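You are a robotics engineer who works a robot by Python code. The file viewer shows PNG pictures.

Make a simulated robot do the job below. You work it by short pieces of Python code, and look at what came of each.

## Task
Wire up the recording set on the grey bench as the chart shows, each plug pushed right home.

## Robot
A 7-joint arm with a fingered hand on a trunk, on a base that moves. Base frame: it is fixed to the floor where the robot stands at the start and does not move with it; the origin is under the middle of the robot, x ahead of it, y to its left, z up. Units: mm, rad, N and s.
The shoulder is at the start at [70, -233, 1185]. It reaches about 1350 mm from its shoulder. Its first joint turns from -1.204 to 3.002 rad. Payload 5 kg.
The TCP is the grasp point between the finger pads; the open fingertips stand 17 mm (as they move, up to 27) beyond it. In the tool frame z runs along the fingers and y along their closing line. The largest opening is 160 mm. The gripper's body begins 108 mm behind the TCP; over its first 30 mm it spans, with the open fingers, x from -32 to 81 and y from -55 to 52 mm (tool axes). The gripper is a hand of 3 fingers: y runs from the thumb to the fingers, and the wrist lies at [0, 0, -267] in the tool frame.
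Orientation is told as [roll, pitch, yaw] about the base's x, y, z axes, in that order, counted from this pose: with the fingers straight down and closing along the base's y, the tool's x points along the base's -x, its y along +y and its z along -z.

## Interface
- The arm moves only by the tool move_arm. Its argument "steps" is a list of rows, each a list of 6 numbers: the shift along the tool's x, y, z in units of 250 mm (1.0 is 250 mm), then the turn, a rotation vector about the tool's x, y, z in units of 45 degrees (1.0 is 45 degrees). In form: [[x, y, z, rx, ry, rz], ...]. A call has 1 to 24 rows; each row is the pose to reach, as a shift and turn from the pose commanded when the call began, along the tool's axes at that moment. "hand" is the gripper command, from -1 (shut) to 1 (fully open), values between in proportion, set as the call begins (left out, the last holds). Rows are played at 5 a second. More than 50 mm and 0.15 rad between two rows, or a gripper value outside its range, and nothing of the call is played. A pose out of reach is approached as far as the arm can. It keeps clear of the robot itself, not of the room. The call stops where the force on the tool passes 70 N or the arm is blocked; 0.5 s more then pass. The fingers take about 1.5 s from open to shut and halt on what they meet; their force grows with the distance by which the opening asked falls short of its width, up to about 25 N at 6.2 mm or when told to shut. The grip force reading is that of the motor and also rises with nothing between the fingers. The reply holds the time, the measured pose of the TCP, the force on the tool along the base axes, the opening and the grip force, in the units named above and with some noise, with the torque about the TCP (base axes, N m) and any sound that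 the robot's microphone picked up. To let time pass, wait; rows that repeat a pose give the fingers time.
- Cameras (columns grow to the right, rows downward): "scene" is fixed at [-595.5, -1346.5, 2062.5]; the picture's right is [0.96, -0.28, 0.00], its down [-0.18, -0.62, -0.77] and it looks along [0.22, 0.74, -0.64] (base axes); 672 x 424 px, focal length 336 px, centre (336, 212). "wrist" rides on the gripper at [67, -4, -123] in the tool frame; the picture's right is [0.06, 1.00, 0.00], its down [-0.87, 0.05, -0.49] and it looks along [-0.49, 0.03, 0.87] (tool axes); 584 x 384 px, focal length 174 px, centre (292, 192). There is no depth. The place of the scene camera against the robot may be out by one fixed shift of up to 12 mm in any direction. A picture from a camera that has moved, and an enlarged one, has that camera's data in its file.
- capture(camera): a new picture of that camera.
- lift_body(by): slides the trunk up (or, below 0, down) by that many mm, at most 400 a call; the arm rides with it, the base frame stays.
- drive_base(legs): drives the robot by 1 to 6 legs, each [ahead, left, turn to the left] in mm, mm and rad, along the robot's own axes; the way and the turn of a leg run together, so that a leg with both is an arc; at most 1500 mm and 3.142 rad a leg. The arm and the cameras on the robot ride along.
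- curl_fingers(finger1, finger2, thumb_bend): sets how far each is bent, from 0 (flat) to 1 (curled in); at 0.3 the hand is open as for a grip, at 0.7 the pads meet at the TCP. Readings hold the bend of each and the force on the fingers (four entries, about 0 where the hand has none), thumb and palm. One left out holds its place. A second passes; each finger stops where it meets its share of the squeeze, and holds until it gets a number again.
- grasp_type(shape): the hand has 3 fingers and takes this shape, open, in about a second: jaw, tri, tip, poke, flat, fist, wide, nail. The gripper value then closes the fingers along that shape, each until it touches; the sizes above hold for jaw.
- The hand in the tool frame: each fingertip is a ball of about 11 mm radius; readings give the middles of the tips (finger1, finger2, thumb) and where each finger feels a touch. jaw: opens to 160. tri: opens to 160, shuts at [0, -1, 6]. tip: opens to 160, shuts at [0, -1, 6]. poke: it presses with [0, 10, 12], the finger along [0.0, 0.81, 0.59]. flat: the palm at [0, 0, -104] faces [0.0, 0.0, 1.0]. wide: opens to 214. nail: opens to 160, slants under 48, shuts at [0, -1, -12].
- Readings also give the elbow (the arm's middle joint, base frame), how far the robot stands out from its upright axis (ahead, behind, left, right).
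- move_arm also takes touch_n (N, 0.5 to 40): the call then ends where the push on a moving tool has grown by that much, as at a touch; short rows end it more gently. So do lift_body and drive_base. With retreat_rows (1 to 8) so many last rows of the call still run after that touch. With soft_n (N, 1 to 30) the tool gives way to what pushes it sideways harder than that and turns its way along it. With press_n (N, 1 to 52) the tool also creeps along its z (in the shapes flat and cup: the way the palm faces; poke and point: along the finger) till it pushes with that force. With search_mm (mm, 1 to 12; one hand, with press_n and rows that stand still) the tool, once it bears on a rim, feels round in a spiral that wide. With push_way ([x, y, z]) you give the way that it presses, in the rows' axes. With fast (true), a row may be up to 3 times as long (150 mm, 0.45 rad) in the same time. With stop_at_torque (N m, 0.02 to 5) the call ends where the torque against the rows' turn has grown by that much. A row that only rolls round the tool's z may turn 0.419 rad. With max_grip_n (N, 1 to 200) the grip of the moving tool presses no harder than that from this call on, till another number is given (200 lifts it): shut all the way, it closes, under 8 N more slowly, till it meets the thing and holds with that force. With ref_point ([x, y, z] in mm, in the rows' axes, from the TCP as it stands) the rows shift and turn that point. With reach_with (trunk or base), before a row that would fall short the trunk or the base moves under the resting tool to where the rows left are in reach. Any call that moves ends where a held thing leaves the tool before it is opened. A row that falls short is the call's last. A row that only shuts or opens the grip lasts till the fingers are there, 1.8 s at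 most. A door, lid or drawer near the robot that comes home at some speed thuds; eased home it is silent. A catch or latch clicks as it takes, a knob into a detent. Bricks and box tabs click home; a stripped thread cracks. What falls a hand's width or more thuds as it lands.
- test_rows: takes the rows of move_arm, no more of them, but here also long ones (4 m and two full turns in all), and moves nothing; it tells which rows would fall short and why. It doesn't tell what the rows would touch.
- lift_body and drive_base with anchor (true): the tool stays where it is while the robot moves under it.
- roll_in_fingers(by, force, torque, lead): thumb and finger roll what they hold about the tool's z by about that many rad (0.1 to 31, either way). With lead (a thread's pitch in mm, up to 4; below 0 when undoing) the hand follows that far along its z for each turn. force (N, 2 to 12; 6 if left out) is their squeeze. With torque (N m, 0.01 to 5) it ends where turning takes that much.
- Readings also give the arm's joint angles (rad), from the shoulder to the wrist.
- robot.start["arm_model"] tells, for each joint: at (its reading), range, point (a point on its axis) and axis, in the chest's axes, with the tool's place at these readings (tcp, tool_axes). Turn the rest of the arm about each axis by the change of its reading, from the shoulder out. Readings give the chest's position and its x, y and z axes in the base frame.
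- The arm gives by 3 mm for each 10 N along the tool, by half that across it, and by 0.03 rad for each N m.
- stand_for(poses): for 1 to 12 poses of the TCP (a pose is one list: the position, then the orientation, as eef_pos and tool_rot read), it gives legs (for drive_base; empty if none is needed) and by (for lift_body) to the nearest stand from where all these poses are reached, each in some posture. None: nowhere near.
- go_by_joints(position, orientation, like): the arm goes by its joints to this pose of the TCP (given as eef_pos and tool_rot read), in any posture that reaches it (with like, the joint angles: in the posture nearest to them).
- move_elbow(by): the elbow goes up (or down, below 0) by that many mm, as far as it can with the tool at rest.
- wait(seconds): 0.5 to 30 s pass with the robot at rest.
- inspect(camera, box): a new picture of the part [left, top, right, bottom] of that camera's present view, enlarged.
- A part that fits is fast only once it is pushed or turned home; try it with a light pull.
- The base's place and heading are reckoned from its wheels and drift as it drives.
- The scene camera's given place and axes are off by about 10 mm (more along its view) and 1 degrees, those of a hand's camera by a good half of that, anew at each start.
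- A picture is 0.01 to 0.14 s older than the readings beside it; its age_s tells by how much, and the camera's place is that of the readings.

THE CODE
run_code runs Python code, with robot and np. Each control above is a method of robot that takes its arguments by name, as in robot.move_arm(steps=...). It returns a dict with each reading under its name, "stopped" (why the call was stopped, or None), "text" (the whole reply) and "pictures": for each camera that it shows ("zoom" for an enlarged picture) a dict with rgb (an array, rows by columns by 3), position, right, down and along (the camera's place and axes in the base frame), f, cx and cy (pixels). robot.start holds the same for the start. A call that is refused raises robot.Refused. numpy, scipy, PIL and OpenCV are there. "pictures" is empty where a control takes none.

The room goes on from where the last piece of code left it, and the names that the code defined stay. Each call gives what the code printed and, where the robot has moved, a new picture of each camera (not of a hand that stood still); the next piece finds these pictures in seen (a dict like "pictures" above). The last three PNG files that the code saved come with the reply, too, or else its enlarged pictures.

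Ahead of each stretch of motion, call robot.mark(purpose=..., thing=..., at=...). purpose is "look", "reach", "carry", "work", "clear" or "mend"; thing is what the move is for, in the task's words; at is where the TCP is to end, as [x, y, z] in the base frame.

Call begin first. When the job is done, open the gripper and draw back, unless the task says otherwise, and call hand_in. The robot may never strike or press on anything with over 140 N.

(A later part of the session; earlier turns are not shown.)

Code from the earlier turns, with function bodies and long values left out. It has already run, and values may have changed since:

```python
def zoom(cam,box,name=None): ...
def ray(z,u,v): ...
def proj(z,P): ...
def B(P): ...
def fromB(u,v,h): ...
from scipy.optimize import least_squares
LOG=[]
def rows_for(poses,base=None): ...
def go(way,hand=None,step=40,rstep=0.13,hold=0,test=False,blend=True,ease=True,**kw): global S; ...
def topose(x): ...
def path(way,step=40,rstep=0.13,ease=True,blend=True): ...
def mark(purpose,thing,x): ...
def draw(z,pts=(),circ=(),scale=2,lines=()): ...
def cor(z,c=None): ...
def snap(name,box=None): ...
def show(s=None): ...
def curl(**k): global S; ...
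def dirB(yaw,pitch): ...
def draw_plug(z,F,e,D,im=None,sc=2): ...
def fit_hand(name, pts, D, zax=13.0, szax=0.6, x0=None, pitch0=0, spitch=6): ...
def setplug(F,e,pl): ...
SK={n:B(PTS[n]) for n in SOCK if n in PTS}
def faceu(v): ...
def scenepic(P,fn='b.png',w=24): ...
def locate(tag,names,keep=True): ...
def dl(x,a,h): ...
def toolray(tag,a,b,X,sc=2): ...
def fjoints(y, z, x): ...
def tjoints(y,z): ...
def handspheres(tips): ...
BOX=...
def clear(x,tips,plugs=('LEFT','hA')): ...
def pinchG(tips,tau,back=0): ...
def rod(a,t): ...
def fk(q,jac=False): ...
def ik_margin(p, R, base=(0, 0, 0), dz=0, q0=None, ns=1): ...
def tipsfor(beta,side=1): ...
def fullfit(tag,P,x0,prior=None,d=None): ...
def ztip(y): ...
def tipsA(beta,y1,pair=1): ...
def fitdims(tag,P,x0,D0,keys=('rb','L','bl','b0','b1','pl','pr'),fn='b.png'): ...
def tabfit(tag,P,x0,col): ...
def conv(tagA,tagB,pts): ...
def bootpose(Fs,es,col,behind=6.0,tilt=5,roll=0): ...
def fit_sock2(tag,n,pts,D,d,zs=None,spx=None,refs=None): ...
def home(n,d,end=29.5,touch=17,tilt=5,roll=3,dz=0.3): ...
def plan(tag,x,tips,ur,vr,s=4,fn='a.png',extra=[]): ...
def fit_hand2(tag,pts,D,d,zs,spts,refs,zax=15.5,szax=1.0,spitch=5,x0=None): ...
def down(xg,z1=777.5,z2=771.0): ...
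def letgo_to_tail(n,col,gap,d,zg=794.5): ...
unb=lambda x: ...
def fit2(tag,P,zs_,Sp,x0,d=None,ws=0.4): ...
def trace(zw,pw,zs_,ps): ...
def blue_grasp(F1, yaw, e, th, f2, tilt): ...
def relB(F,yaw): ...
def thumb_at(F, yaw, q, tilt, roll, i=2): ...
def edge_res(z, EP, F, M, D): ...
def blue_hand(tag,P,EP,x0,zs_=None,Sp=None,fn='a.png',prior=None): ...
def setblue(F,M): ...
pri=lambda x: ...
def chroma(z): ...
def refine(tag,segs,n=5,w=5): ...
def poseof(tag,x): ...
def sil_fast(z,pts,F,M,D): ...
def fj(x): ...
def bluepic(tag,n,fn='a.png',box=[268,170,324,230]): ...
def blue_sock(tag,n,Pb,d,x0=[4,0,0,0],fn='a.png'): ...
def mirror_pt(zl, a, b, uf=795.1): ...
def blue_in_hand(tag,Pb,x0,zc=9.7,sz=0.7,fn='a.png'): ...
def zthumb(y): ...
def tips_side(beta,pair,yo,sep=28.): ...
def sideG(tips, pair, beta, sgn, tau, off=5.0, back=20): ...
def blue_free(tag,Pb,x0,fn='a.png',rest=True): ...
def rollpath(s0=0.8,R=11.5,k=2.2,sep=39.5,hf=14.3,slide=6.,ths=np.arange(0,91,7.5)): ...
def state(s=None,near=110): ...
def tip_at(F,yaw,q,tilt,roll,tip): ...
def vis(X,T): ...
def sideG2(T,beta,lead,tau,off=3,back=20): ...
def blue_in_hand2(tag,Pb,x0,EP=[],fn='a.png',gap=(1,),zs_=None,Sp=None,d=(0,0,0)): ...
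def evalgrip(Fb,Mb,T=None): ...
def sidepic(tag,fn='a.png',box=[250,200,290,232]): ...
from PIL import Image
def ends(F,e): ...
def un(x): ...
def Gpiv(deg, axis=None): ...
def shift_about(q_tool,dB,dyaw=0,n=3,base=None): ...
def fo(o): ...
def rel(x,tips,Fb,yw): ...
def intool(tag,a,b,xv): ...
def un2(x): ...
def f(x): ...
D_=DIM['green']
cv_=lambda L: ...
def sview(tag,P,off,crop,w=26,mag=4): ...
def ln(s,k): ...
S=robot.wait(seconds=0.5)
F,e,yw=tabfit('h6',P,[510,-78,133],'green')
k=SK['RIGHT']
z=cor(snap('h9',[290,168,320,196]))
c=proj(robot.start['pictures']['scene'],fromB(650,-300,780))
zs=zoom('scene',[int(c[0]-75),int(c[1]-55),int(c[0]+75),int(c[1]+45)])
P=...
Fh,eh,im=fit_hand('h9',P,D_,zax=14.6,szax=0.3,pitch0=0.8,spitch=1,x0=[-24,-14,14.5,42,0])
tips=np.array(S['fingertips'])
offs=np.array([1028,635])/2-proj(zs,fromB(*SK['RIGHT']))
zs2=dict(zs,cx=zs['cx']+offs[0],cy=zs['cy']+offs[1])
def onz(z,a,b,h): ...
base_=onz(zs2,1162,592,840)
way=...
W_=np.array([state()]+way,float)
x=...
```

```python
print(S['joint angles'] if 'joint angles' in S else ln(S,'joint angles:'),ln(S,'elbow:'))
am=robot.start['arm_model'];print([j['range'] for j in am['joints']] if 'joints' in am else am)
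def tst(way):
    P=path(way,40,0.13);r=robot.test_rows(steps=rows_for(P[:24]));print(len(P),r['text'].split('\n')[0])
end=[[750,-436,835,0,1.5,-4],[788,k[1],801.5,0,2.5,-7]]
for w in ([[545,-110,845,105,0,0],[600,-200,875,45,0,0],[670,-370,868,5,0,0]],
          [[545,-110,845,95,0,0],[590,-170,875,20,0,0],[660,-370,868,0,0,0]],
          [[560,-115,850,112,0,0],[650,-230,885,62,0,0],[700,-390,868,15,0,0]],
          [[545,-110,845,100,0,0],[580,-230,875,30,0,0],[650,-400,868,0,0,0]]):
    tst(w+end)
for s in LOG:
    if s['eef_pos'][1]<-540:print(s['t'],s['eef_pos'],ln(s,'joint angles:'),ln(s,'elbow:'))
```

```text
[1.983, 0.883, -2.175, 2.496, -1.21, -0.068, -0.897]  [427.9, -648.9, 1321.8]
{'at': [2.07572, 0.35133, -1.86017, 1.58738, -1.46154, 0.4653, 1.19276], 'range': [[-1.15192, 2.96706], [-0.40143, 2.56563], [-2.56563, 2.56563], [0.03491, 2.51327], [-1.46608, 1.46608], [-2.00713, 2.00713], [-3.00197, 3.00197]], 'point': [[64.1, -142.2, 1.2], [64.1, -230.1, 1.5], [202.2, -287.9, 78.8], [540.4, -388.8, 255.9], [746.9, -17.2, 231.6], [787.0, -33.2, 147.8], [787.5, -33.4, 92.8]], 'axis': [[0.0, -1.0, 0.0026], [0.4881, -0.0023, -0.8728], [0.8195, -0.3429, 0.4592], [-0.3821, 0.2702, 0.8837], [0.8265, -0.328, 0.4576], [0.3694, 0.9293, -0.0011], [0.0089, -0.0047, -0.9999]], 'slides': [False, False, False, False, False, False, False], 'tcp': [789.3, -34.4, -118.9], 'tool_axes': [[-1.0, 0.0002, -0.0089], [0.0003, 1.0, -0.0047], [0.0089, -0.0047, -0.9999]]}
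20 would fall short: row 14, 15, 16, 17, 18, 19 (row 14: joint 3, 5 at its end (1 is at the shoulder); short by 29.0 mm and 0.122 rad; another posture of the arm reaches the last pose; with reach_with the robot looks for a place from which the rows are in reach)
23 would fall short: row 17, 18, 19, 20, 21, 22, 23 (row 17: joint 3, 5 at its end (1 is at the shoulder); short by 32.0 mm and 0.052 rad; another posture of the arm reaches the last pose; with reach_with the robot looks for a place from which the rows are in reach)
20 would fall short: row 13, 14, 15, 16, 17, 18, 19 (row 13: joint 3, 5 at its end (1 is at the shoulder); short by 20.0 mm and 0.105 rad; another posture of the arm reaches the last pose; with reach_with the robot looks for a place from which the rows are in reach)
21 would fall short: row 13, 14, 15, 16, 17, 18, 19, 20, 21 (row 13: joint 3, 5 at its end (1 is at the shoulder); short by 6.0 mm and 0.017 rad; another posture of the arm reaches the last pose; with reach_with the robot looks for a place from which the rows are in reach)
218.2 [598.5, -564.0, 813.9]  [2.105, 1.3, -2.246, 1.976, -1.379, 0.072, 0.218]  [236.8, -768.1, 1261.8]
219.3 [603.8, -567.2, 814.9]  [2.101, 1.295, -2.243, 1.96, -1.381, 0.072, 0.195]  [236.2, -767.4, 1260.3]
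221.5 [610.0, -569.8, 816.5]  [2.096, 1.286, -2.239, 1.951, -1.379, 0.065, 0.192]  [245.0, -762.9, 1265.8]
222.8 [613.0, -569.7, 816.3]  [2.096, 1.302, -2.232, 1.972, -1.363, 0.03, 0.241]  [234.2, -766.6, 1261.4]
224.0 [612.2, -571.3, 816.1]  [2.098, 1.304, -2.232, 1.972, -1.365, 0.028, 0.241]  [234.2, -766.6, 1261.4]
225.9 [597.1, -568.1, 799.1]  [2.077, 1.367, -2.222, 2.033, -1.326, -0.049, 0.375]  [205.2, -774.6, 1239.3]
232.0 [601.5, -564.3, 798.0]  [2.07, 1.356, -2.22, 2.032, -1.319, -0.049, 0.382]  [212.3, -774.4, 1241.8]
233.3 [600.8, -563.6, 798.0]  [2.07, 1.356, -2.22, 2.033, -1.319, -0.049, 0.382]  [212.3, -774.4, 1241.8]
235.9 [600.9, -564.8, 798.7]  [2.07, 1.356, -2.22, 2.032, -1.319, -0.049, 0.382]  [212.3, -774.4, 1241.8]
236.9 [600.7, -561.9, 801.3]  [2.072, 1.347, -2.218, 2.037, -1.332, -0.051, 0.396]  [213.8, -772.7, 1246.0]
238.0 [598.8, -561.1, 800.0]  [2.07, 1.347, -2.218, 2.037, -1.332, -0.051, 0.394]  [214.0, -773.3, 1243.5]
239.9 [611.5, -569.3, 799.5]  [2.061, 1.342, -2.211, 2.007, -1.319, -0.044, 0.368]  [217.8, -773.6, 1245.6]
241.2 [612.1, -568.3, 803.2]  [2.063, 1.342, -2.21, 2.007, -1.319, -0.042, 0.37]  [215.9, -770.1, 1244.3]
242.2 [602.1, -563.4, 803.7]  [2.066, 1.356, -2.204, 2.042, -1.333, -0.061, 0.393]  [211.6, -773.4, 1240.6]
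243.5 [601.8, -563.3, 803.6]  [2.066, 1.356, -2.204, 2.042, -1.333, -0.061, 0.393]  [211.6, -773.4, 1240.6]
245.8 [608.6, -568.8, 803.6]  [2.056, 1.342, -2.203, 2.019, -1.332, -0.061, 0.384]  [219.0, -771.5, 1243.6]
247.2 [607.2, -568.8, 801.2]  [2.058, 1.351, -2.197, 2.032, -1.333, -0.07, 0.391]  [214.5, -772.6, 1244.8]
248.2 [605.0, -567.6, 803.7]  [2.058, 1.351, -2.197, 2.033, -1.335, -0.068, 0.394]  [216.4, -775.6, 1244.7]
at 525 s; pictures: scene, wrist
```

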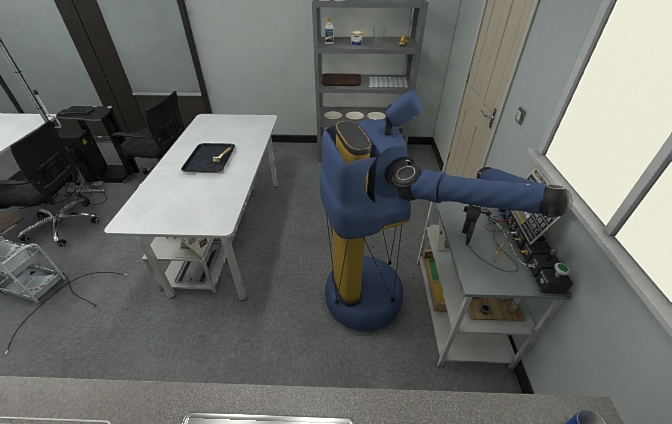

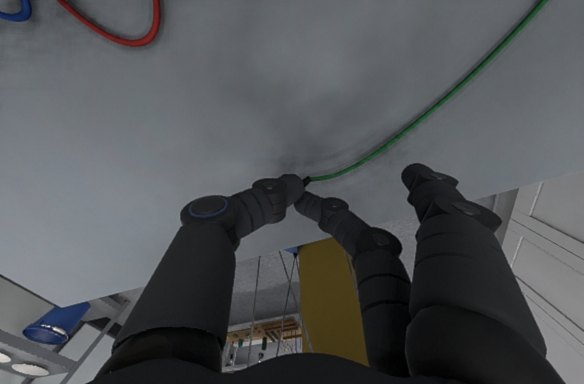

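```python
from scipy.spatial.transform import Rotation as Rot
at=np.array(am['at']);rng=np.array(am['range']);pt=np.array(am['point']);ax=np.array(am['axis']);tcp0=np.array(am['tcp']);R0t=np.array(am['tool_axes']).T
import ast
cp=np.array(ast.literal_eval(ln(S,'chest position:').strip()));ca=np.array(ast.literal_eval(ln(S,'chest axes:').strip())).T
def FK(q,dz=0):
    p=tcp0.copy();R=R0t.copy();el=pt[3].copy()
    for i in range(6,-1,-1):
        r=Rot.from_rotvec(ax[i]/np.linalg.norm(ax[i])*(q[i]-at[i])).as_matrix();p=pt[i]+r@(p-pt[i]);R=r@R
        if i<3:el=pt[i]+r@(el-pt[i])
    return cp+[0,0,dz]+ca@p,ca@R,cp+[0,0,dz]+ca@el
q0=np.array(ast.literal_eval(ln(S,'joint angles:').strip()))
print(FK(q0)[0],S['eef_pos'],FK(q0)[2])
def IK(x,qs,dz=0):
    p,R=topose(x)
    def f(q):
        a,b,_=FK(q,dz);m=np.minimum(q-rng[:,0],rng[:,1]-q)
        return np.r_[(a-p),Rot.from_matrix(b@R.T).as_rotvec()*300,np.exp(-m/0.1)*0.3,(q-qs)*0.01]
    s=least_squares(f,qs);q=s.x;return q,np.minimum(q-rng[:,0],rng[:,1]-q),FK(q,dz)[2]
for x in ([570,-270,870,62,0,0],[570,-270,835,62,0,0],[640,-410,868,15,0,0],[640,-410,835,15,0,0],[750,-436,835,0,1.5,-4],[788,k[1],801.5,0,2.5,-7],[788,k[1],801.5,0,2.5,0]):
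    for dz in (0,60,120):
        q,m,el=IK(x,q0,dz);print(x,dz,q.round(2),'margin',m.min().round(2),'elbow',B(el).round())
```

```text
[ 470.04 -259.26  804.87] [474.3, -260.6, 801.8] [ 425.35 -649.5  1321.13]
[570, -270, 870, 62, 0, 0] 0 [ 2.61  1.39 -2.55  2.46 -1.5   0.14 -0.54] margin -0.04 elbow [ 395. -695. 1275.]
[570, -270, 870, 62, 0, 0] 60 [ 2.38  1.41 -2.47  2.43 -1.44  0.   -0.55] margin 0.03 elbow [ 405. -694. 1308.]
[570, -270, 870, 62, 0, 0] 120 [ 2.14  1.41 -2.39  2.4  -1.36 -0.12 -0.58] margin 0.11 elbow [ 416. -690. 1346.]
[570, -270, 835, 62, 0, 0] 0 [ 2.48  1.41 -2.51  2.45 -1.47  0.06 -0.54] margin -0.0 elbow [ 401. -695. 1258.]
[570, -270, 835, 62, 0, 0] 60 [ 2.24  1.42 -2.42  2.41 -1.39 -0.07 -0.57] margin 0.07 elbow [ 411. -692. 1295.]
[570, -270, 835, 62, 0, 0] 120 [ 2.    1.41 -2.33  2.37 -1.3  -0.19 -0.61] margin 0.15 elbow [ 424. -686. 1333.]
[640, -410, 868, 15, 0, 0] 0 [ 0.05  2.05 -0.33  2.26 -1.08  0.21 -0.05] margin 0.25 elbow [ 318. -675. 1435.]
[640, -410, 868, 15, 0, 0] 60 [-0.02  1.95 -0.33  2.24 -1.08  0.1  -0.07] margin 0.27 elbow [ 341. -689. 1444.]
[640, -410, 868, 15, 0, 0] 120 [-0.12  1.86 -0.31  2.21 -1.08 -0.   -0.09] margin 0.3 elbow [ 359. -700. 1450.]
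[640, -410, 835, 15, 0, 0] 0 [ 0.02  1.99 -0.34  2.25 -1.08  0.15 -0.06] margin 0.26 elbow [ 331. -683. 1408.]
[640, -410, 835, 15, 0, 0] 60 [-0.07  1.9  -0.32  2.23 -1.08  0.04 -0.08] margin 0.29 elbow [ 352. -695. 1415.]
[640, -410, 835, 15, 0, 0] 120 [-0.19  1.8  -0.27  2.19 -1.08 -0.06 -0.11] margin 0.33 elbow [ 366. -705. 1418.]
[750, -436, 835, 0, 1.5, -4] 0 [ 2.5   1.43 -2.55  2.   -1.52  0.02  0.08] margin -0.05 elbow [ 393. -701. 1248.]
[750, -436, 835, 0, 1.5, -4] 60 [ 2.28  1.44 -2.45  1.99 -1.43 -0.05  0.07] margin 0.04 elbow [ 400. -699. 1288.]
[750, -436, 835, 0, 1.5, -4] 120 [ 2.06  1.43 -2.34  1.96 -1.32 -0.1   0.06] margin 0.14 elbow [ 410. -694. 1333.]
[788, np.float64(-438.32608045290635), 801.5, 0, 2.5, -7] 0 [ 2.3   1.35 -2.47  1.93 -1.43 -0.03  0.08] margin 0.04 elbow [ 430. -678. 1262.]
[788, np.float64(-438.32608045290635), 801.5, 0, 2.5, -7] 60 [ 2.11  1.36 -2.38  1.9  -1.34 -0.09  0.07] margin 0.12 elbow [ 440. -674. 1298.]
[788, np.float64(-438.32608045290635), 801.5, 0, 2.5, -7] 120 [ 1.91  1.35 -2.29  1.87 -1.25 -0.14  0.05] margin 0.21 elbow [ 453. -668. 1335.]
[788, np.float64(-438.32608045290635), 801.5, 0, 2.5, 0] 0 [ 2.31  1.43 -2.43  1.9  -1.41  0.03 -0.01] margin 0.06 elbow [ 401. -698. 1234.]
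[788, np.float64(-438.32608045290635), 801.5, 0, 2.5, 0] 60 [ 2.1   1.43 -2.33  1.88 -1.31 -0.02 -0.02] margin 0.16 elbow [ 409. -694. 1277.]
[788, np.float64(-438.32608045290635), 801.5, 0, 2.5, 0] 120 [ 1.88  1.42 -2.22  1.84 -1.21 -0.06 -0.04] margin 0.26 elbow [ 422. -688. 1321.]
at 525 s; pictures: none, as the robot has not moved
```

```python
S=robot.lift_body(by=95);LOG.append(S);show()
way=[[570,-270,880,62,0,0],[640,-405,870,15,0,0],[750,-436,835,0,1.5,-4],[787.5,k[1],801.5,0,2.5,-7]]
tst(way)
```

```text
t 527.2 | state [510.61 -63.15 880.93 113.71   0.69  -0.26] | F [-1.04  0.29  0.1 ] T [ 0.03 -0.03  0.02] | ff [0.0, 12.1, 0.0, 0.1, 11.4, 0.0] tips [[15.1, 95.2, 5.1], [-15.2, 8.7, 4.5], [-0.6, -5.6, 3.0]] bend [0.27, 0.71, 0.71]
   > touch: [-, [-9.1, 5.1, 15.5], [-3.2, -1.8, 9.9]]
19 would fall short: row 10, 11, 12, 13, 14, 15 (row 10: joint 3, 5 at its end (1 is at the shoulder); short by 8.0 mm and 0.035 rad; another posture of the arm reaches the last pose; with reach_with the robot looks for a place from which the rows are in reach)
at 527 s; pictures: scene, wrist
```

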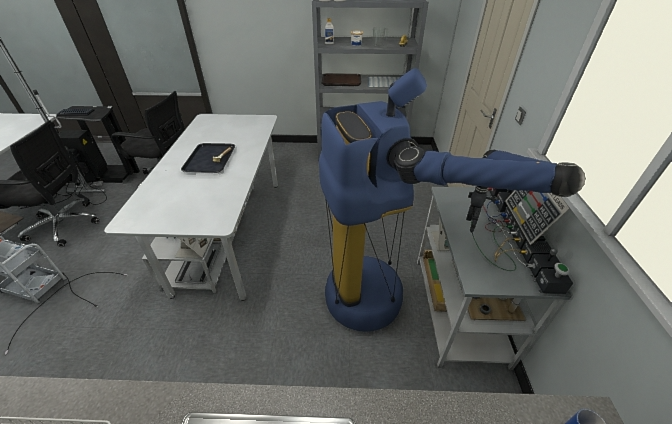

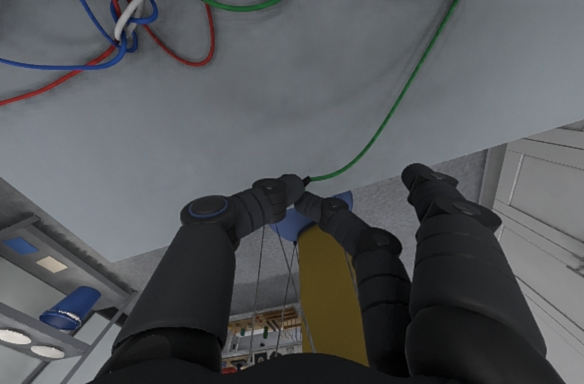

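```python
cp=np.array(ast.literal_eval(ln(S,'chest position:').strip()));ca=np.array(ast.literal_eval(ln(S,'chest axes:').strip())).T
e2=[[760,-436,815,0,2,-5],[787.5,k[1],801.5,0,2.5,-7]]
cands=[[[570,-250,865,65,0,0],[660,-395,838,15,0,0]]+e2,
       [[590,-240,870,62,0,0],[685,-385,840,15,0,0]]+e2,
       [[570,-250,860,65,0,0],[650,-405,825,15,0,0]]+e2]
for w in cands:
    tst(w);q=np.array(ast.literal_eval(ln(S,'joint angles:').strip()))
    W_=np.array([state()]+w,float);out=[]
    for a,b in zip(W_[:-1],W_[1:]):
        for t in (0.25,0.5,0.75,1):
            q,m,el=IK(a+(b-a)*t,q);out.append(round(float(m.min()),2))
    print(out,q.round(2))
    for x in w[:3]:
        pp,RR=topose(x);print('  f1',B(pp+RR@tips[0]).round(),'f2',B(pp+RR@tips[1]).round())
```

```text
18 every row is in reach
[0.03, 0.04, 0.06, 0.1, 0.08, 0.05, 0.03, 0.33, 0.37, 0.42, 0.48, 0.52, 0.49, 0.46, 0.44, 0.41] [-0.74  2.08  0.1   1.92 -0.88  0.04  0.18]
  f1 [ 473. -333.  876.] f2 [ 545. -277.  875.]
  f1 [ 534. -374.  849.] f2 [ 623. -393.  848.]
  f1 [ 643. -382.  817.] f2 [ 725. -424.  823.]
18 every row is in reach
[0.04, 0.06, 0.09, 0.13, 0.11, 0.08, 0.07, 0.07, 0.09, 0.1, 0.12, 0.14, 0.15, 0.16, 0.17, 0.17] [ 2.    1.35 -2.33  1.89 -1.29 -0.12  0.06]
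  f1 [ 488. -318.  881.] f2 [ 564. -266.  880.]
  f1 [ 559. -364.  851.] f2 [ 648. -383.  850.]
  f1 [ 643. -382.  817.] f2 [ 725. -424.  823.]
18 every row is in reach
[0.03, 0.04, 0.06, 0.1, 0.08, 0.05, 0.03, 0.33, 0.37, 0.42, 0.47, 0.52, 0.49, 0.46, 0.44, 0.41] [-0.74  2.08  0.1   1.92 -0.88  0.04  0.18]
  f1 [ 473. -333.  871.] f2 [ 545. -277.  870.]
  f1 [ 524. -384.  836.] f2 [ 613. -403.  835.]
  f1 [ 643. -382.  817.] f2 [ 725. -424.  823.]
at 527 s; pictures: scene, wrist
```

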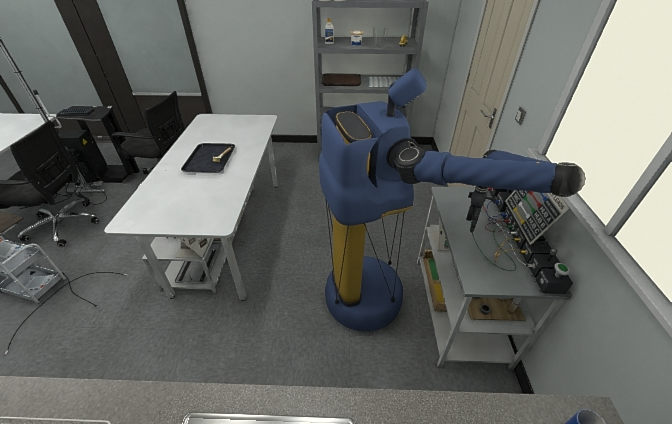

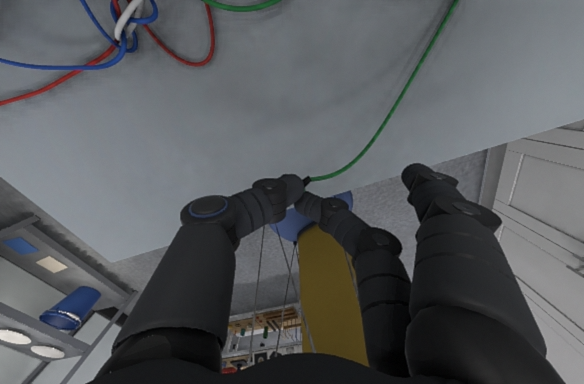

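```python
go(cands[1],step=34,hold=2)
print(ln(S,'joint angles:'))
d=locate('h10',['MIC','POW'],keep=False)
z=cor(snap('h10z',[290,168,320,196]));p,R=z['pose']
Image.fromarray(draw_plug(z,p+R@Fh,R@eh,D_)).save('a.png')
c=proj(robot.start['pictures']['scene'],fromB(650,-300,780))
zw=zoom('scene',[int(c[0]-75),int(c[1]-55),int(c[0]+75),int(c[1]+45)]);Image.fromarray(draw(zw,scale=2)).save('c.png')
zs=scenepic([770,-438,801],'b.png',w=26)
```

```text
t 531.5 | state [ 787.66 -438.51  803.94   -0.05    2.55   -7.27] | F [0.03 0.54 1.6 ] T [0.02 0.04 0.01] | ff [0.1, 11.7, 0.0, 0.1, 11.9, 0.0] tips [[15.1, 95.2, 5.1], [-15.2, 8.7, 4.5], [-0.6, -5.6, 3.0]] bend [0.27, 0.71, 0.71]
   > mean force: [0.05, -0.41, 0.07]
   > touch: [-, [-9.0, 4.3, 15.0], [-3.8, -2.2, 10.0]]
 [1.962, 1.368, -2.267, 1.904, -1.328, -0.14, 0.072]
   MIC offset v,z [0.33 0.67] cover 0.78
pose correction [-0.09 -0.41 -0.44] res(sig) [-0.09 -0.29] => ref [ 787.57 -438.92  803.5 ]
at 532 s; pictures: scene, wrist, a.png, c.png, b.png
```

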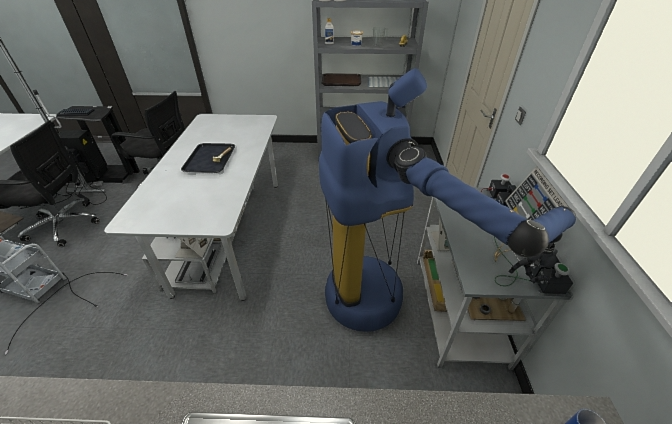

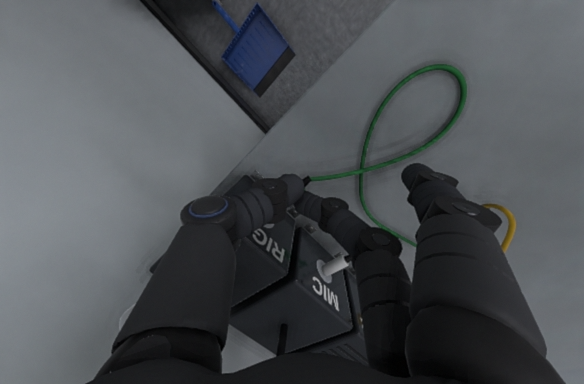

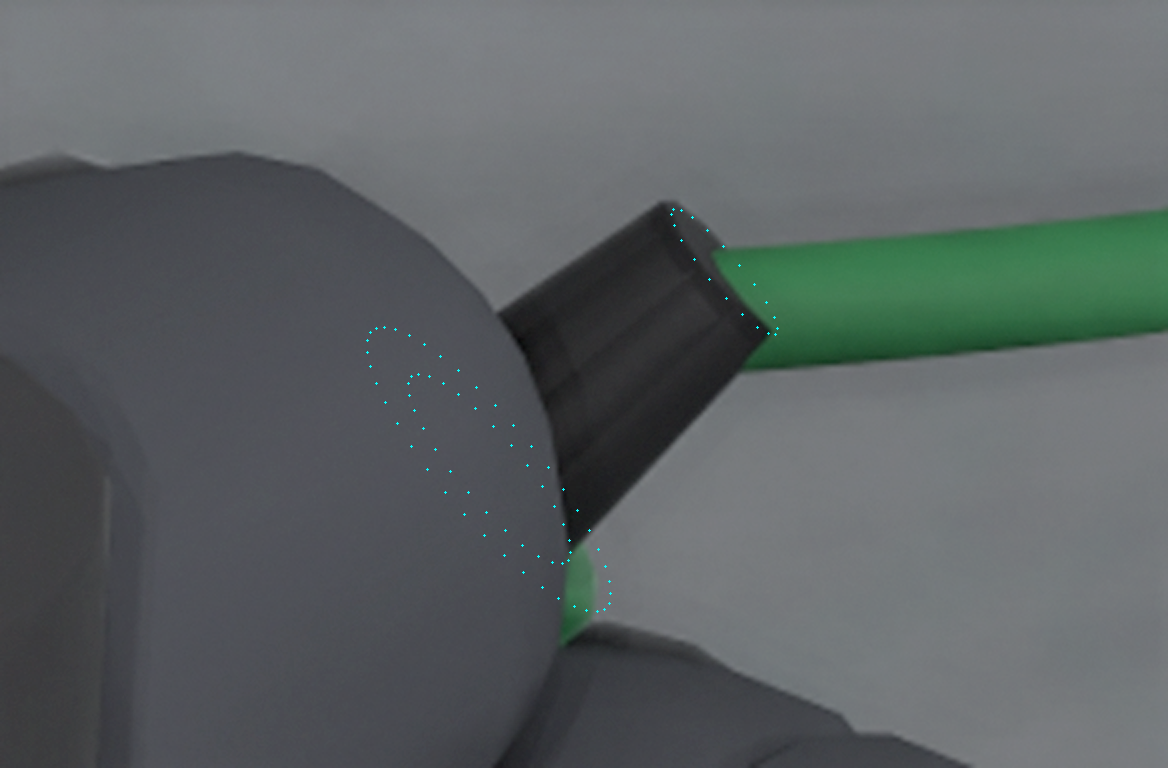

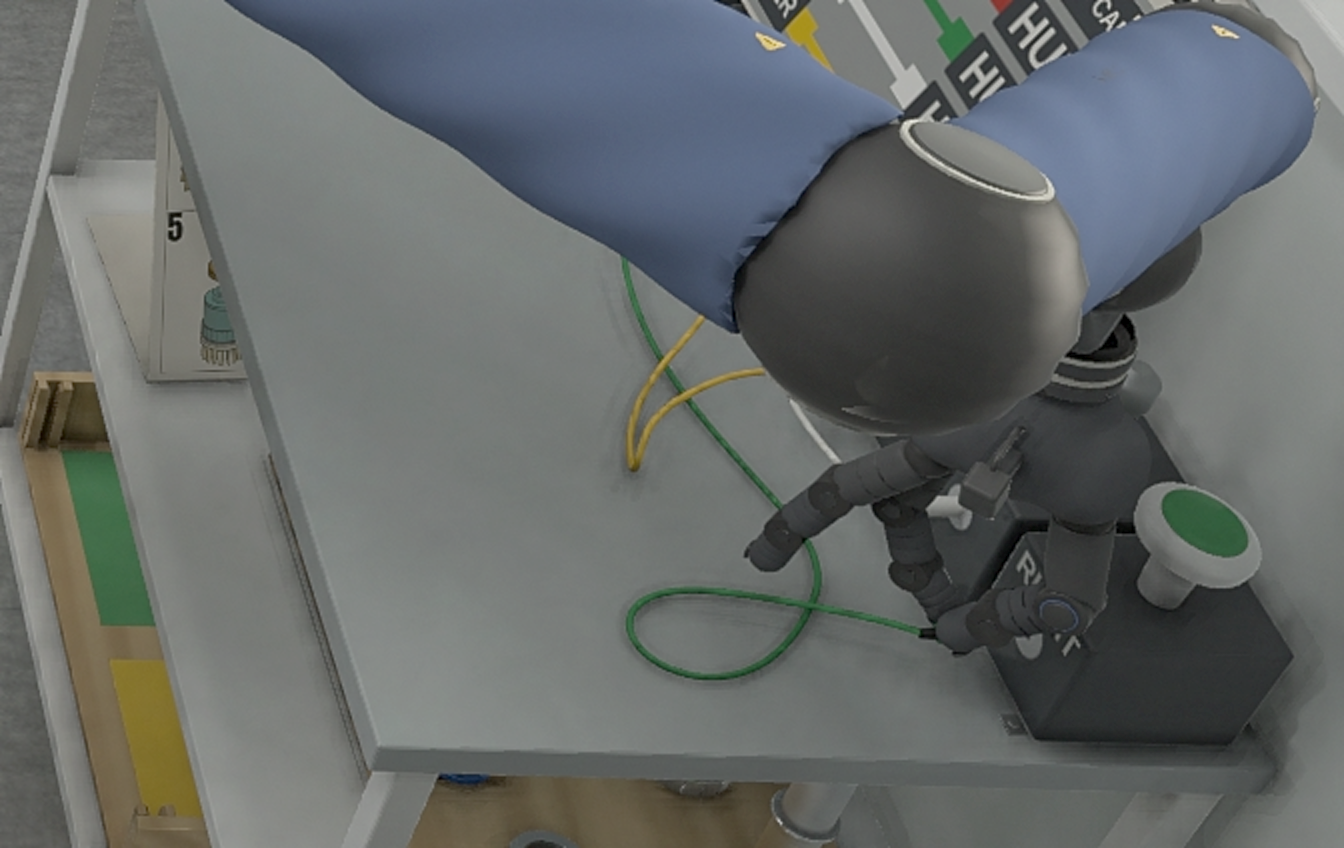

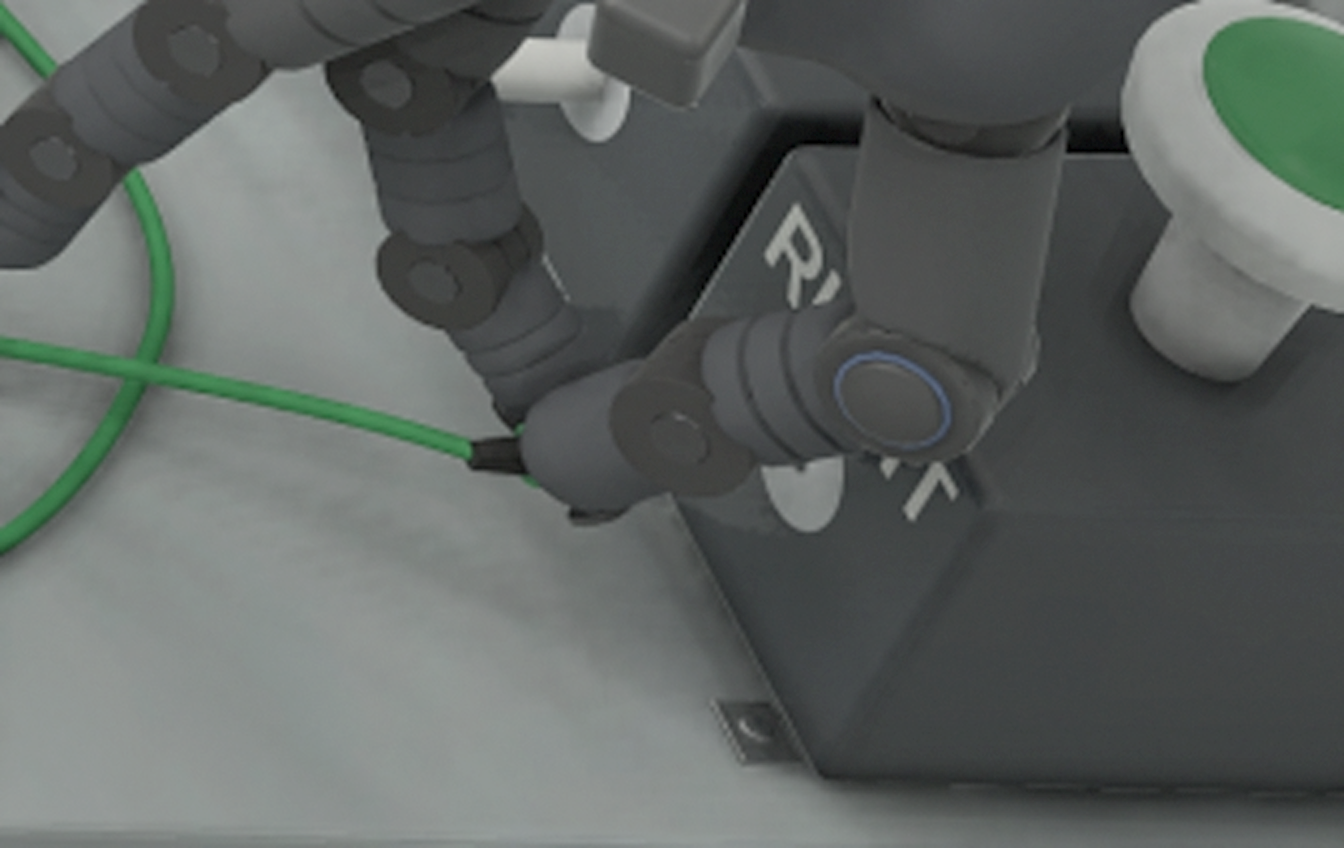

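```python
P={'boot':[(665,201),(580,258),(500,310),(771,333),(700,412),(630,486),(577,543)],'body':[(586,548),(596,585),(590,620)]}
im=draw(zs,scale=2);q=np.clip((im[400:560,450:870].astype(float)-30)*1.8,0,255).astype(np.uint8)
Image.fromarray(q).resize((420*4,160*4),Image.BICUBIC).save('c.png')
for n in ('RIGHT','MIC'):print(n,proj(zs,fromB(*SK[n]))*2)
z=cor(snap('h10y',[250,200,350,290]));z['position']=z['position']+fromB(*d)
def ring(n,r=12):return [fromB(SK[n][0],SK[n][1]+r*np.cos(a),SK[n][2]+r*np.sin(a)) for a in np.linspace(0,2*np.pi,24,endpoint=False)]
Image.fromarray(draw(z,pts=ring('RIGHT')+ring('MIC'))).save('a.png')
```

```text
RIGHT [842.51 486.4 ]
MIC [623.79  93.72]
at 532 s; pictures: c.png, a.png
```

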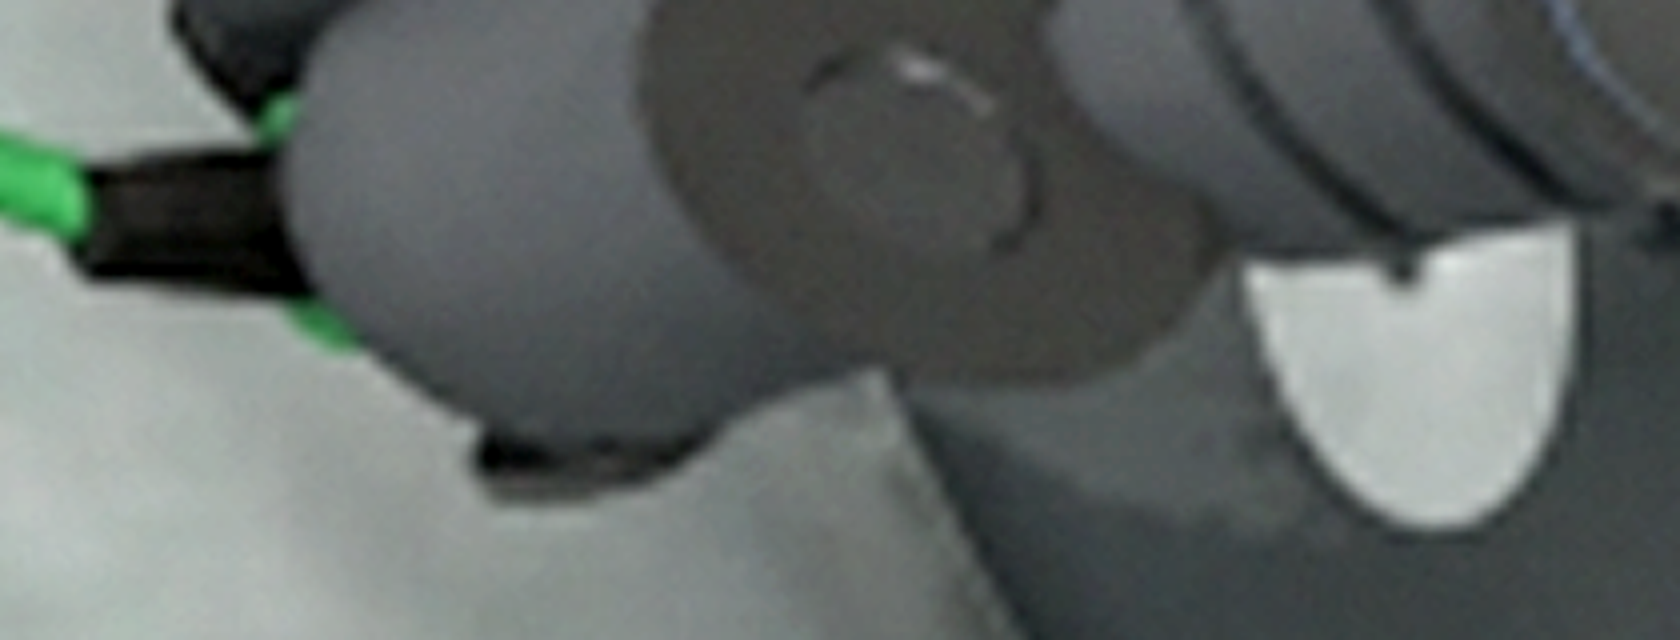

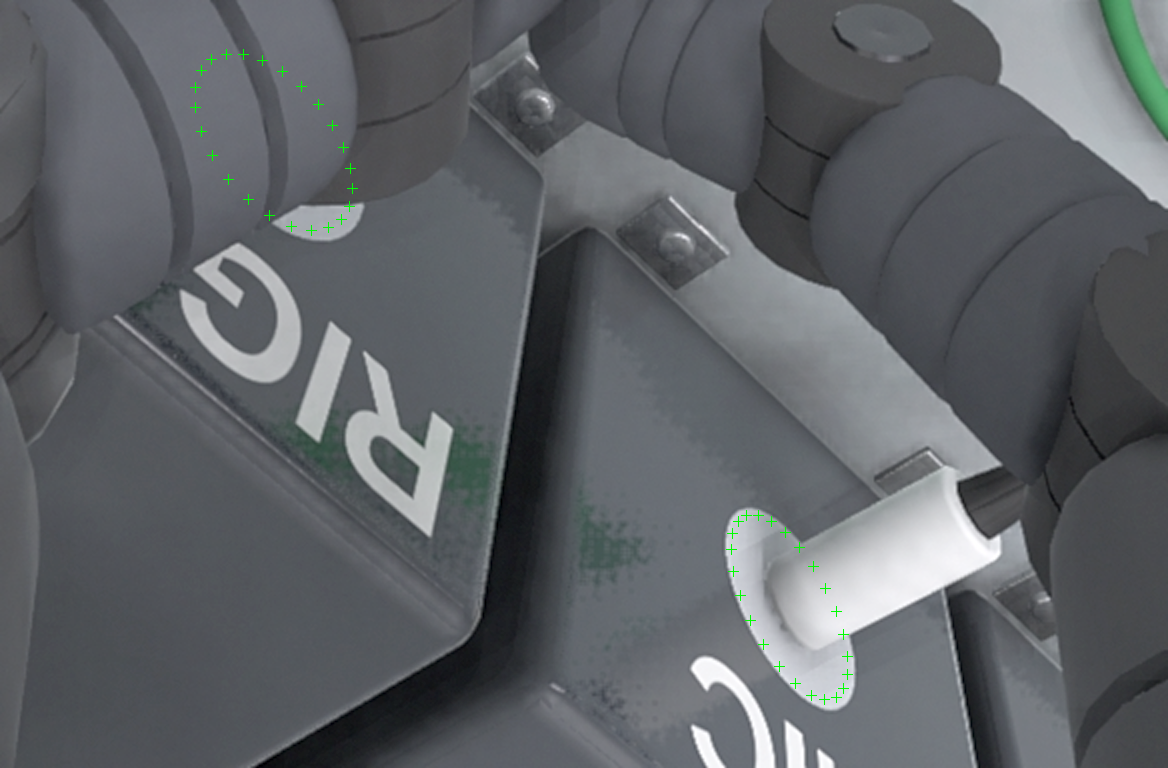

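```python
cv_=lambda L:[(450+x/4,400+y/4) for x,y in L]
sp={'boot':cv_([(100,168),(250,145),(90,278),(200,290),(290,298)]),'body':cv_([(335,348),(262,118),(285,97)])}
Fh,eh,im1,im2=fit_hand2('h10z',P,D_,d,zs,sp,{'RIGHT':(801,461)},zax=14.6,szax=0.5,spitch=2,x0=[-23.5,-14.5,14.2,43,1])
Image.fromarray(im1).save('a.png');Image.fromarray(im2[400:560,450:870]).resize((1680,640),Image.BICUBIC).save('b.png')
setplug(Fh,eh,13.1);print(state()[:3]+d,state()[3:])
```

```text
scene offset spread [array([0., 0.])]
front [-23.54 -14.42  14.24] skew,pitch [42.71  0.65] sd [0.51 0.32 0.71 1.01 1.37] tip [-33.16 -23.31  14.09] res [ 1.1  0.7  0.7  0.8  0.9  0.3 -0.  -0.5 -0.2  1.3 -1.  -0.9 -0.7 -0.9
 -0.8 -0.5 -2.1 -0.7 -0.3  0.3]
G tip [-33.16 -23.31  14.09] skew 42.70820167701273 pitch 0.6523884578350617
[ 787.56 -438.69  803.31] [ 0.58  2.1  -7.28]
at 532 s; pictures: a.png, b.png
```

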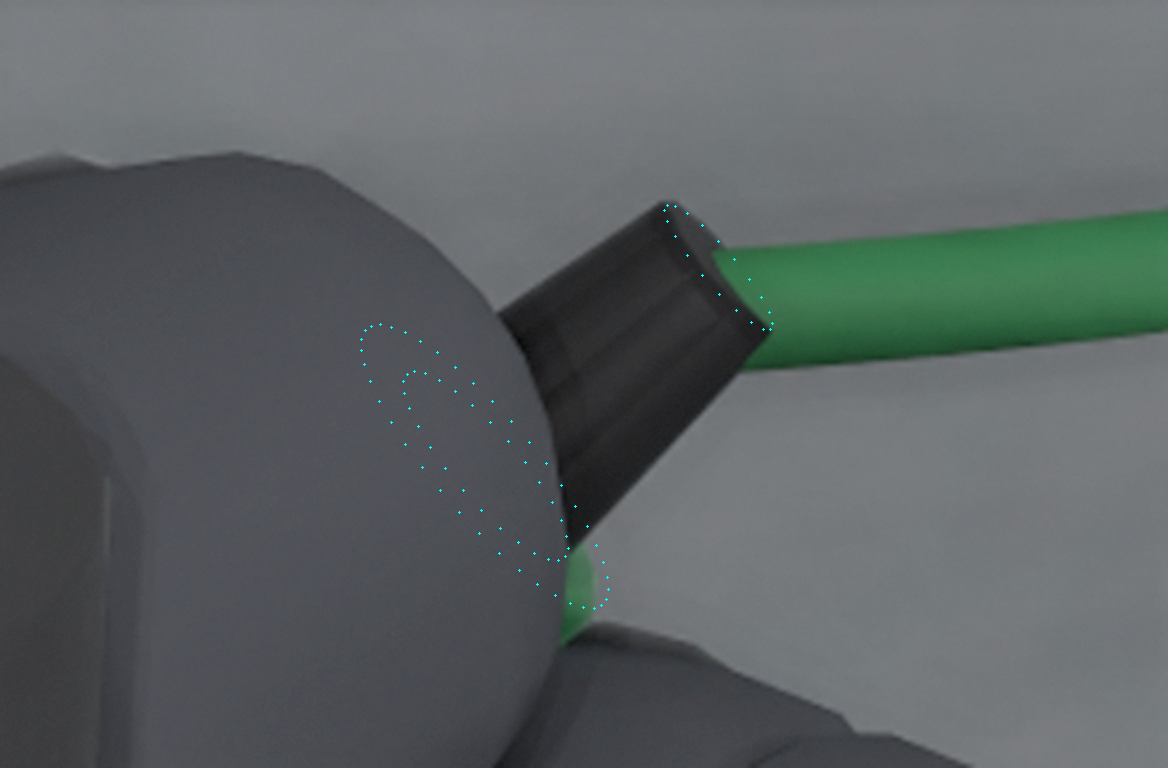

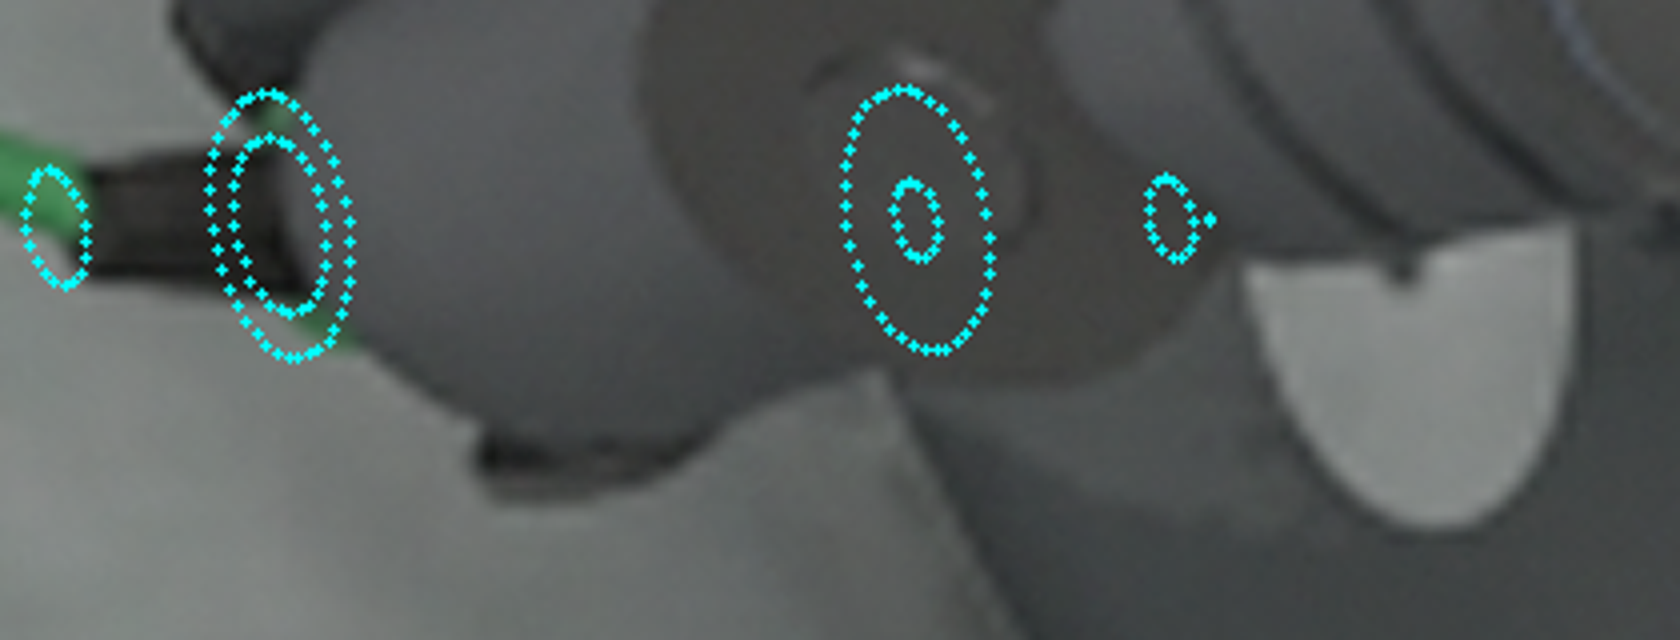

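```python
x=[k[0]-5-d[0],k[1]-d[1],k[2]-d[2]+0.3,-0.5,2.5,-12]
print(clear([k[0]+6,k[1],k[2],-0.5,2.5,-12],tips,plugs=('MIC',)))
mark('work','green plug',[k[0]+6,k[1],k[2],0,2.5,-12])
go([x],step=3,rstep=0.04,ease=False,hold=2,touch_n=3)
d=locate('h11',['MIC'],keep=False)
off=np.array([801,461])/2-proj(zs,fromB(*SK['RIGHT']))
zs=sview('h11',[770,-438,801],off,(450,380,870,560))
z=cor(snap('h11y',[250,170,350,260]));p,R=z['pose'];z2=dict(z,position=z['position']+fromB(*d))
Image.fromarray(draw_plug(z,p+R@Fh,R@eh,D_,im=draw(z2,pts=ring('RIGHT',13)+ring('MIC',13)))).save('a.png')
```

```text
{'table': (25.1, 'f10'), 'box': (4.0, 'th1'), 'MIC': (39.7, 'f21')}
t 532.9 | state [ 793.74 -438.86  800.59   -0.29    2.29  -12.02] | F [ 0.    0.63 -0.4 ] T [-0.01  0.01 -0.04] | ff [0.1, 11.6, 0.0, 0.0, 12.0, 0.0] tips [[15.1, 95.2, 5.1], [-15.2, 8.7, 4.5], [-0.6, -5.6, 3.0]] bend [0.27, 0.71, 0.71]
   > mean force: [-0.37, 0.09, -0.2]
   > touch: [-, [-9.6, 4.7, 15.2], [-4.7, -1.4, 9.6]]
   MIC offset v,z [0.24 0.21] cover 0.69
pose correction [-0.   -0.18 -0.15] res(sig) [-0.08 -0.15] => ref [ 793.74 -439.04  800.44]
at 533 s; pictures: scene, wrist, b.png, c.png, a.png
```

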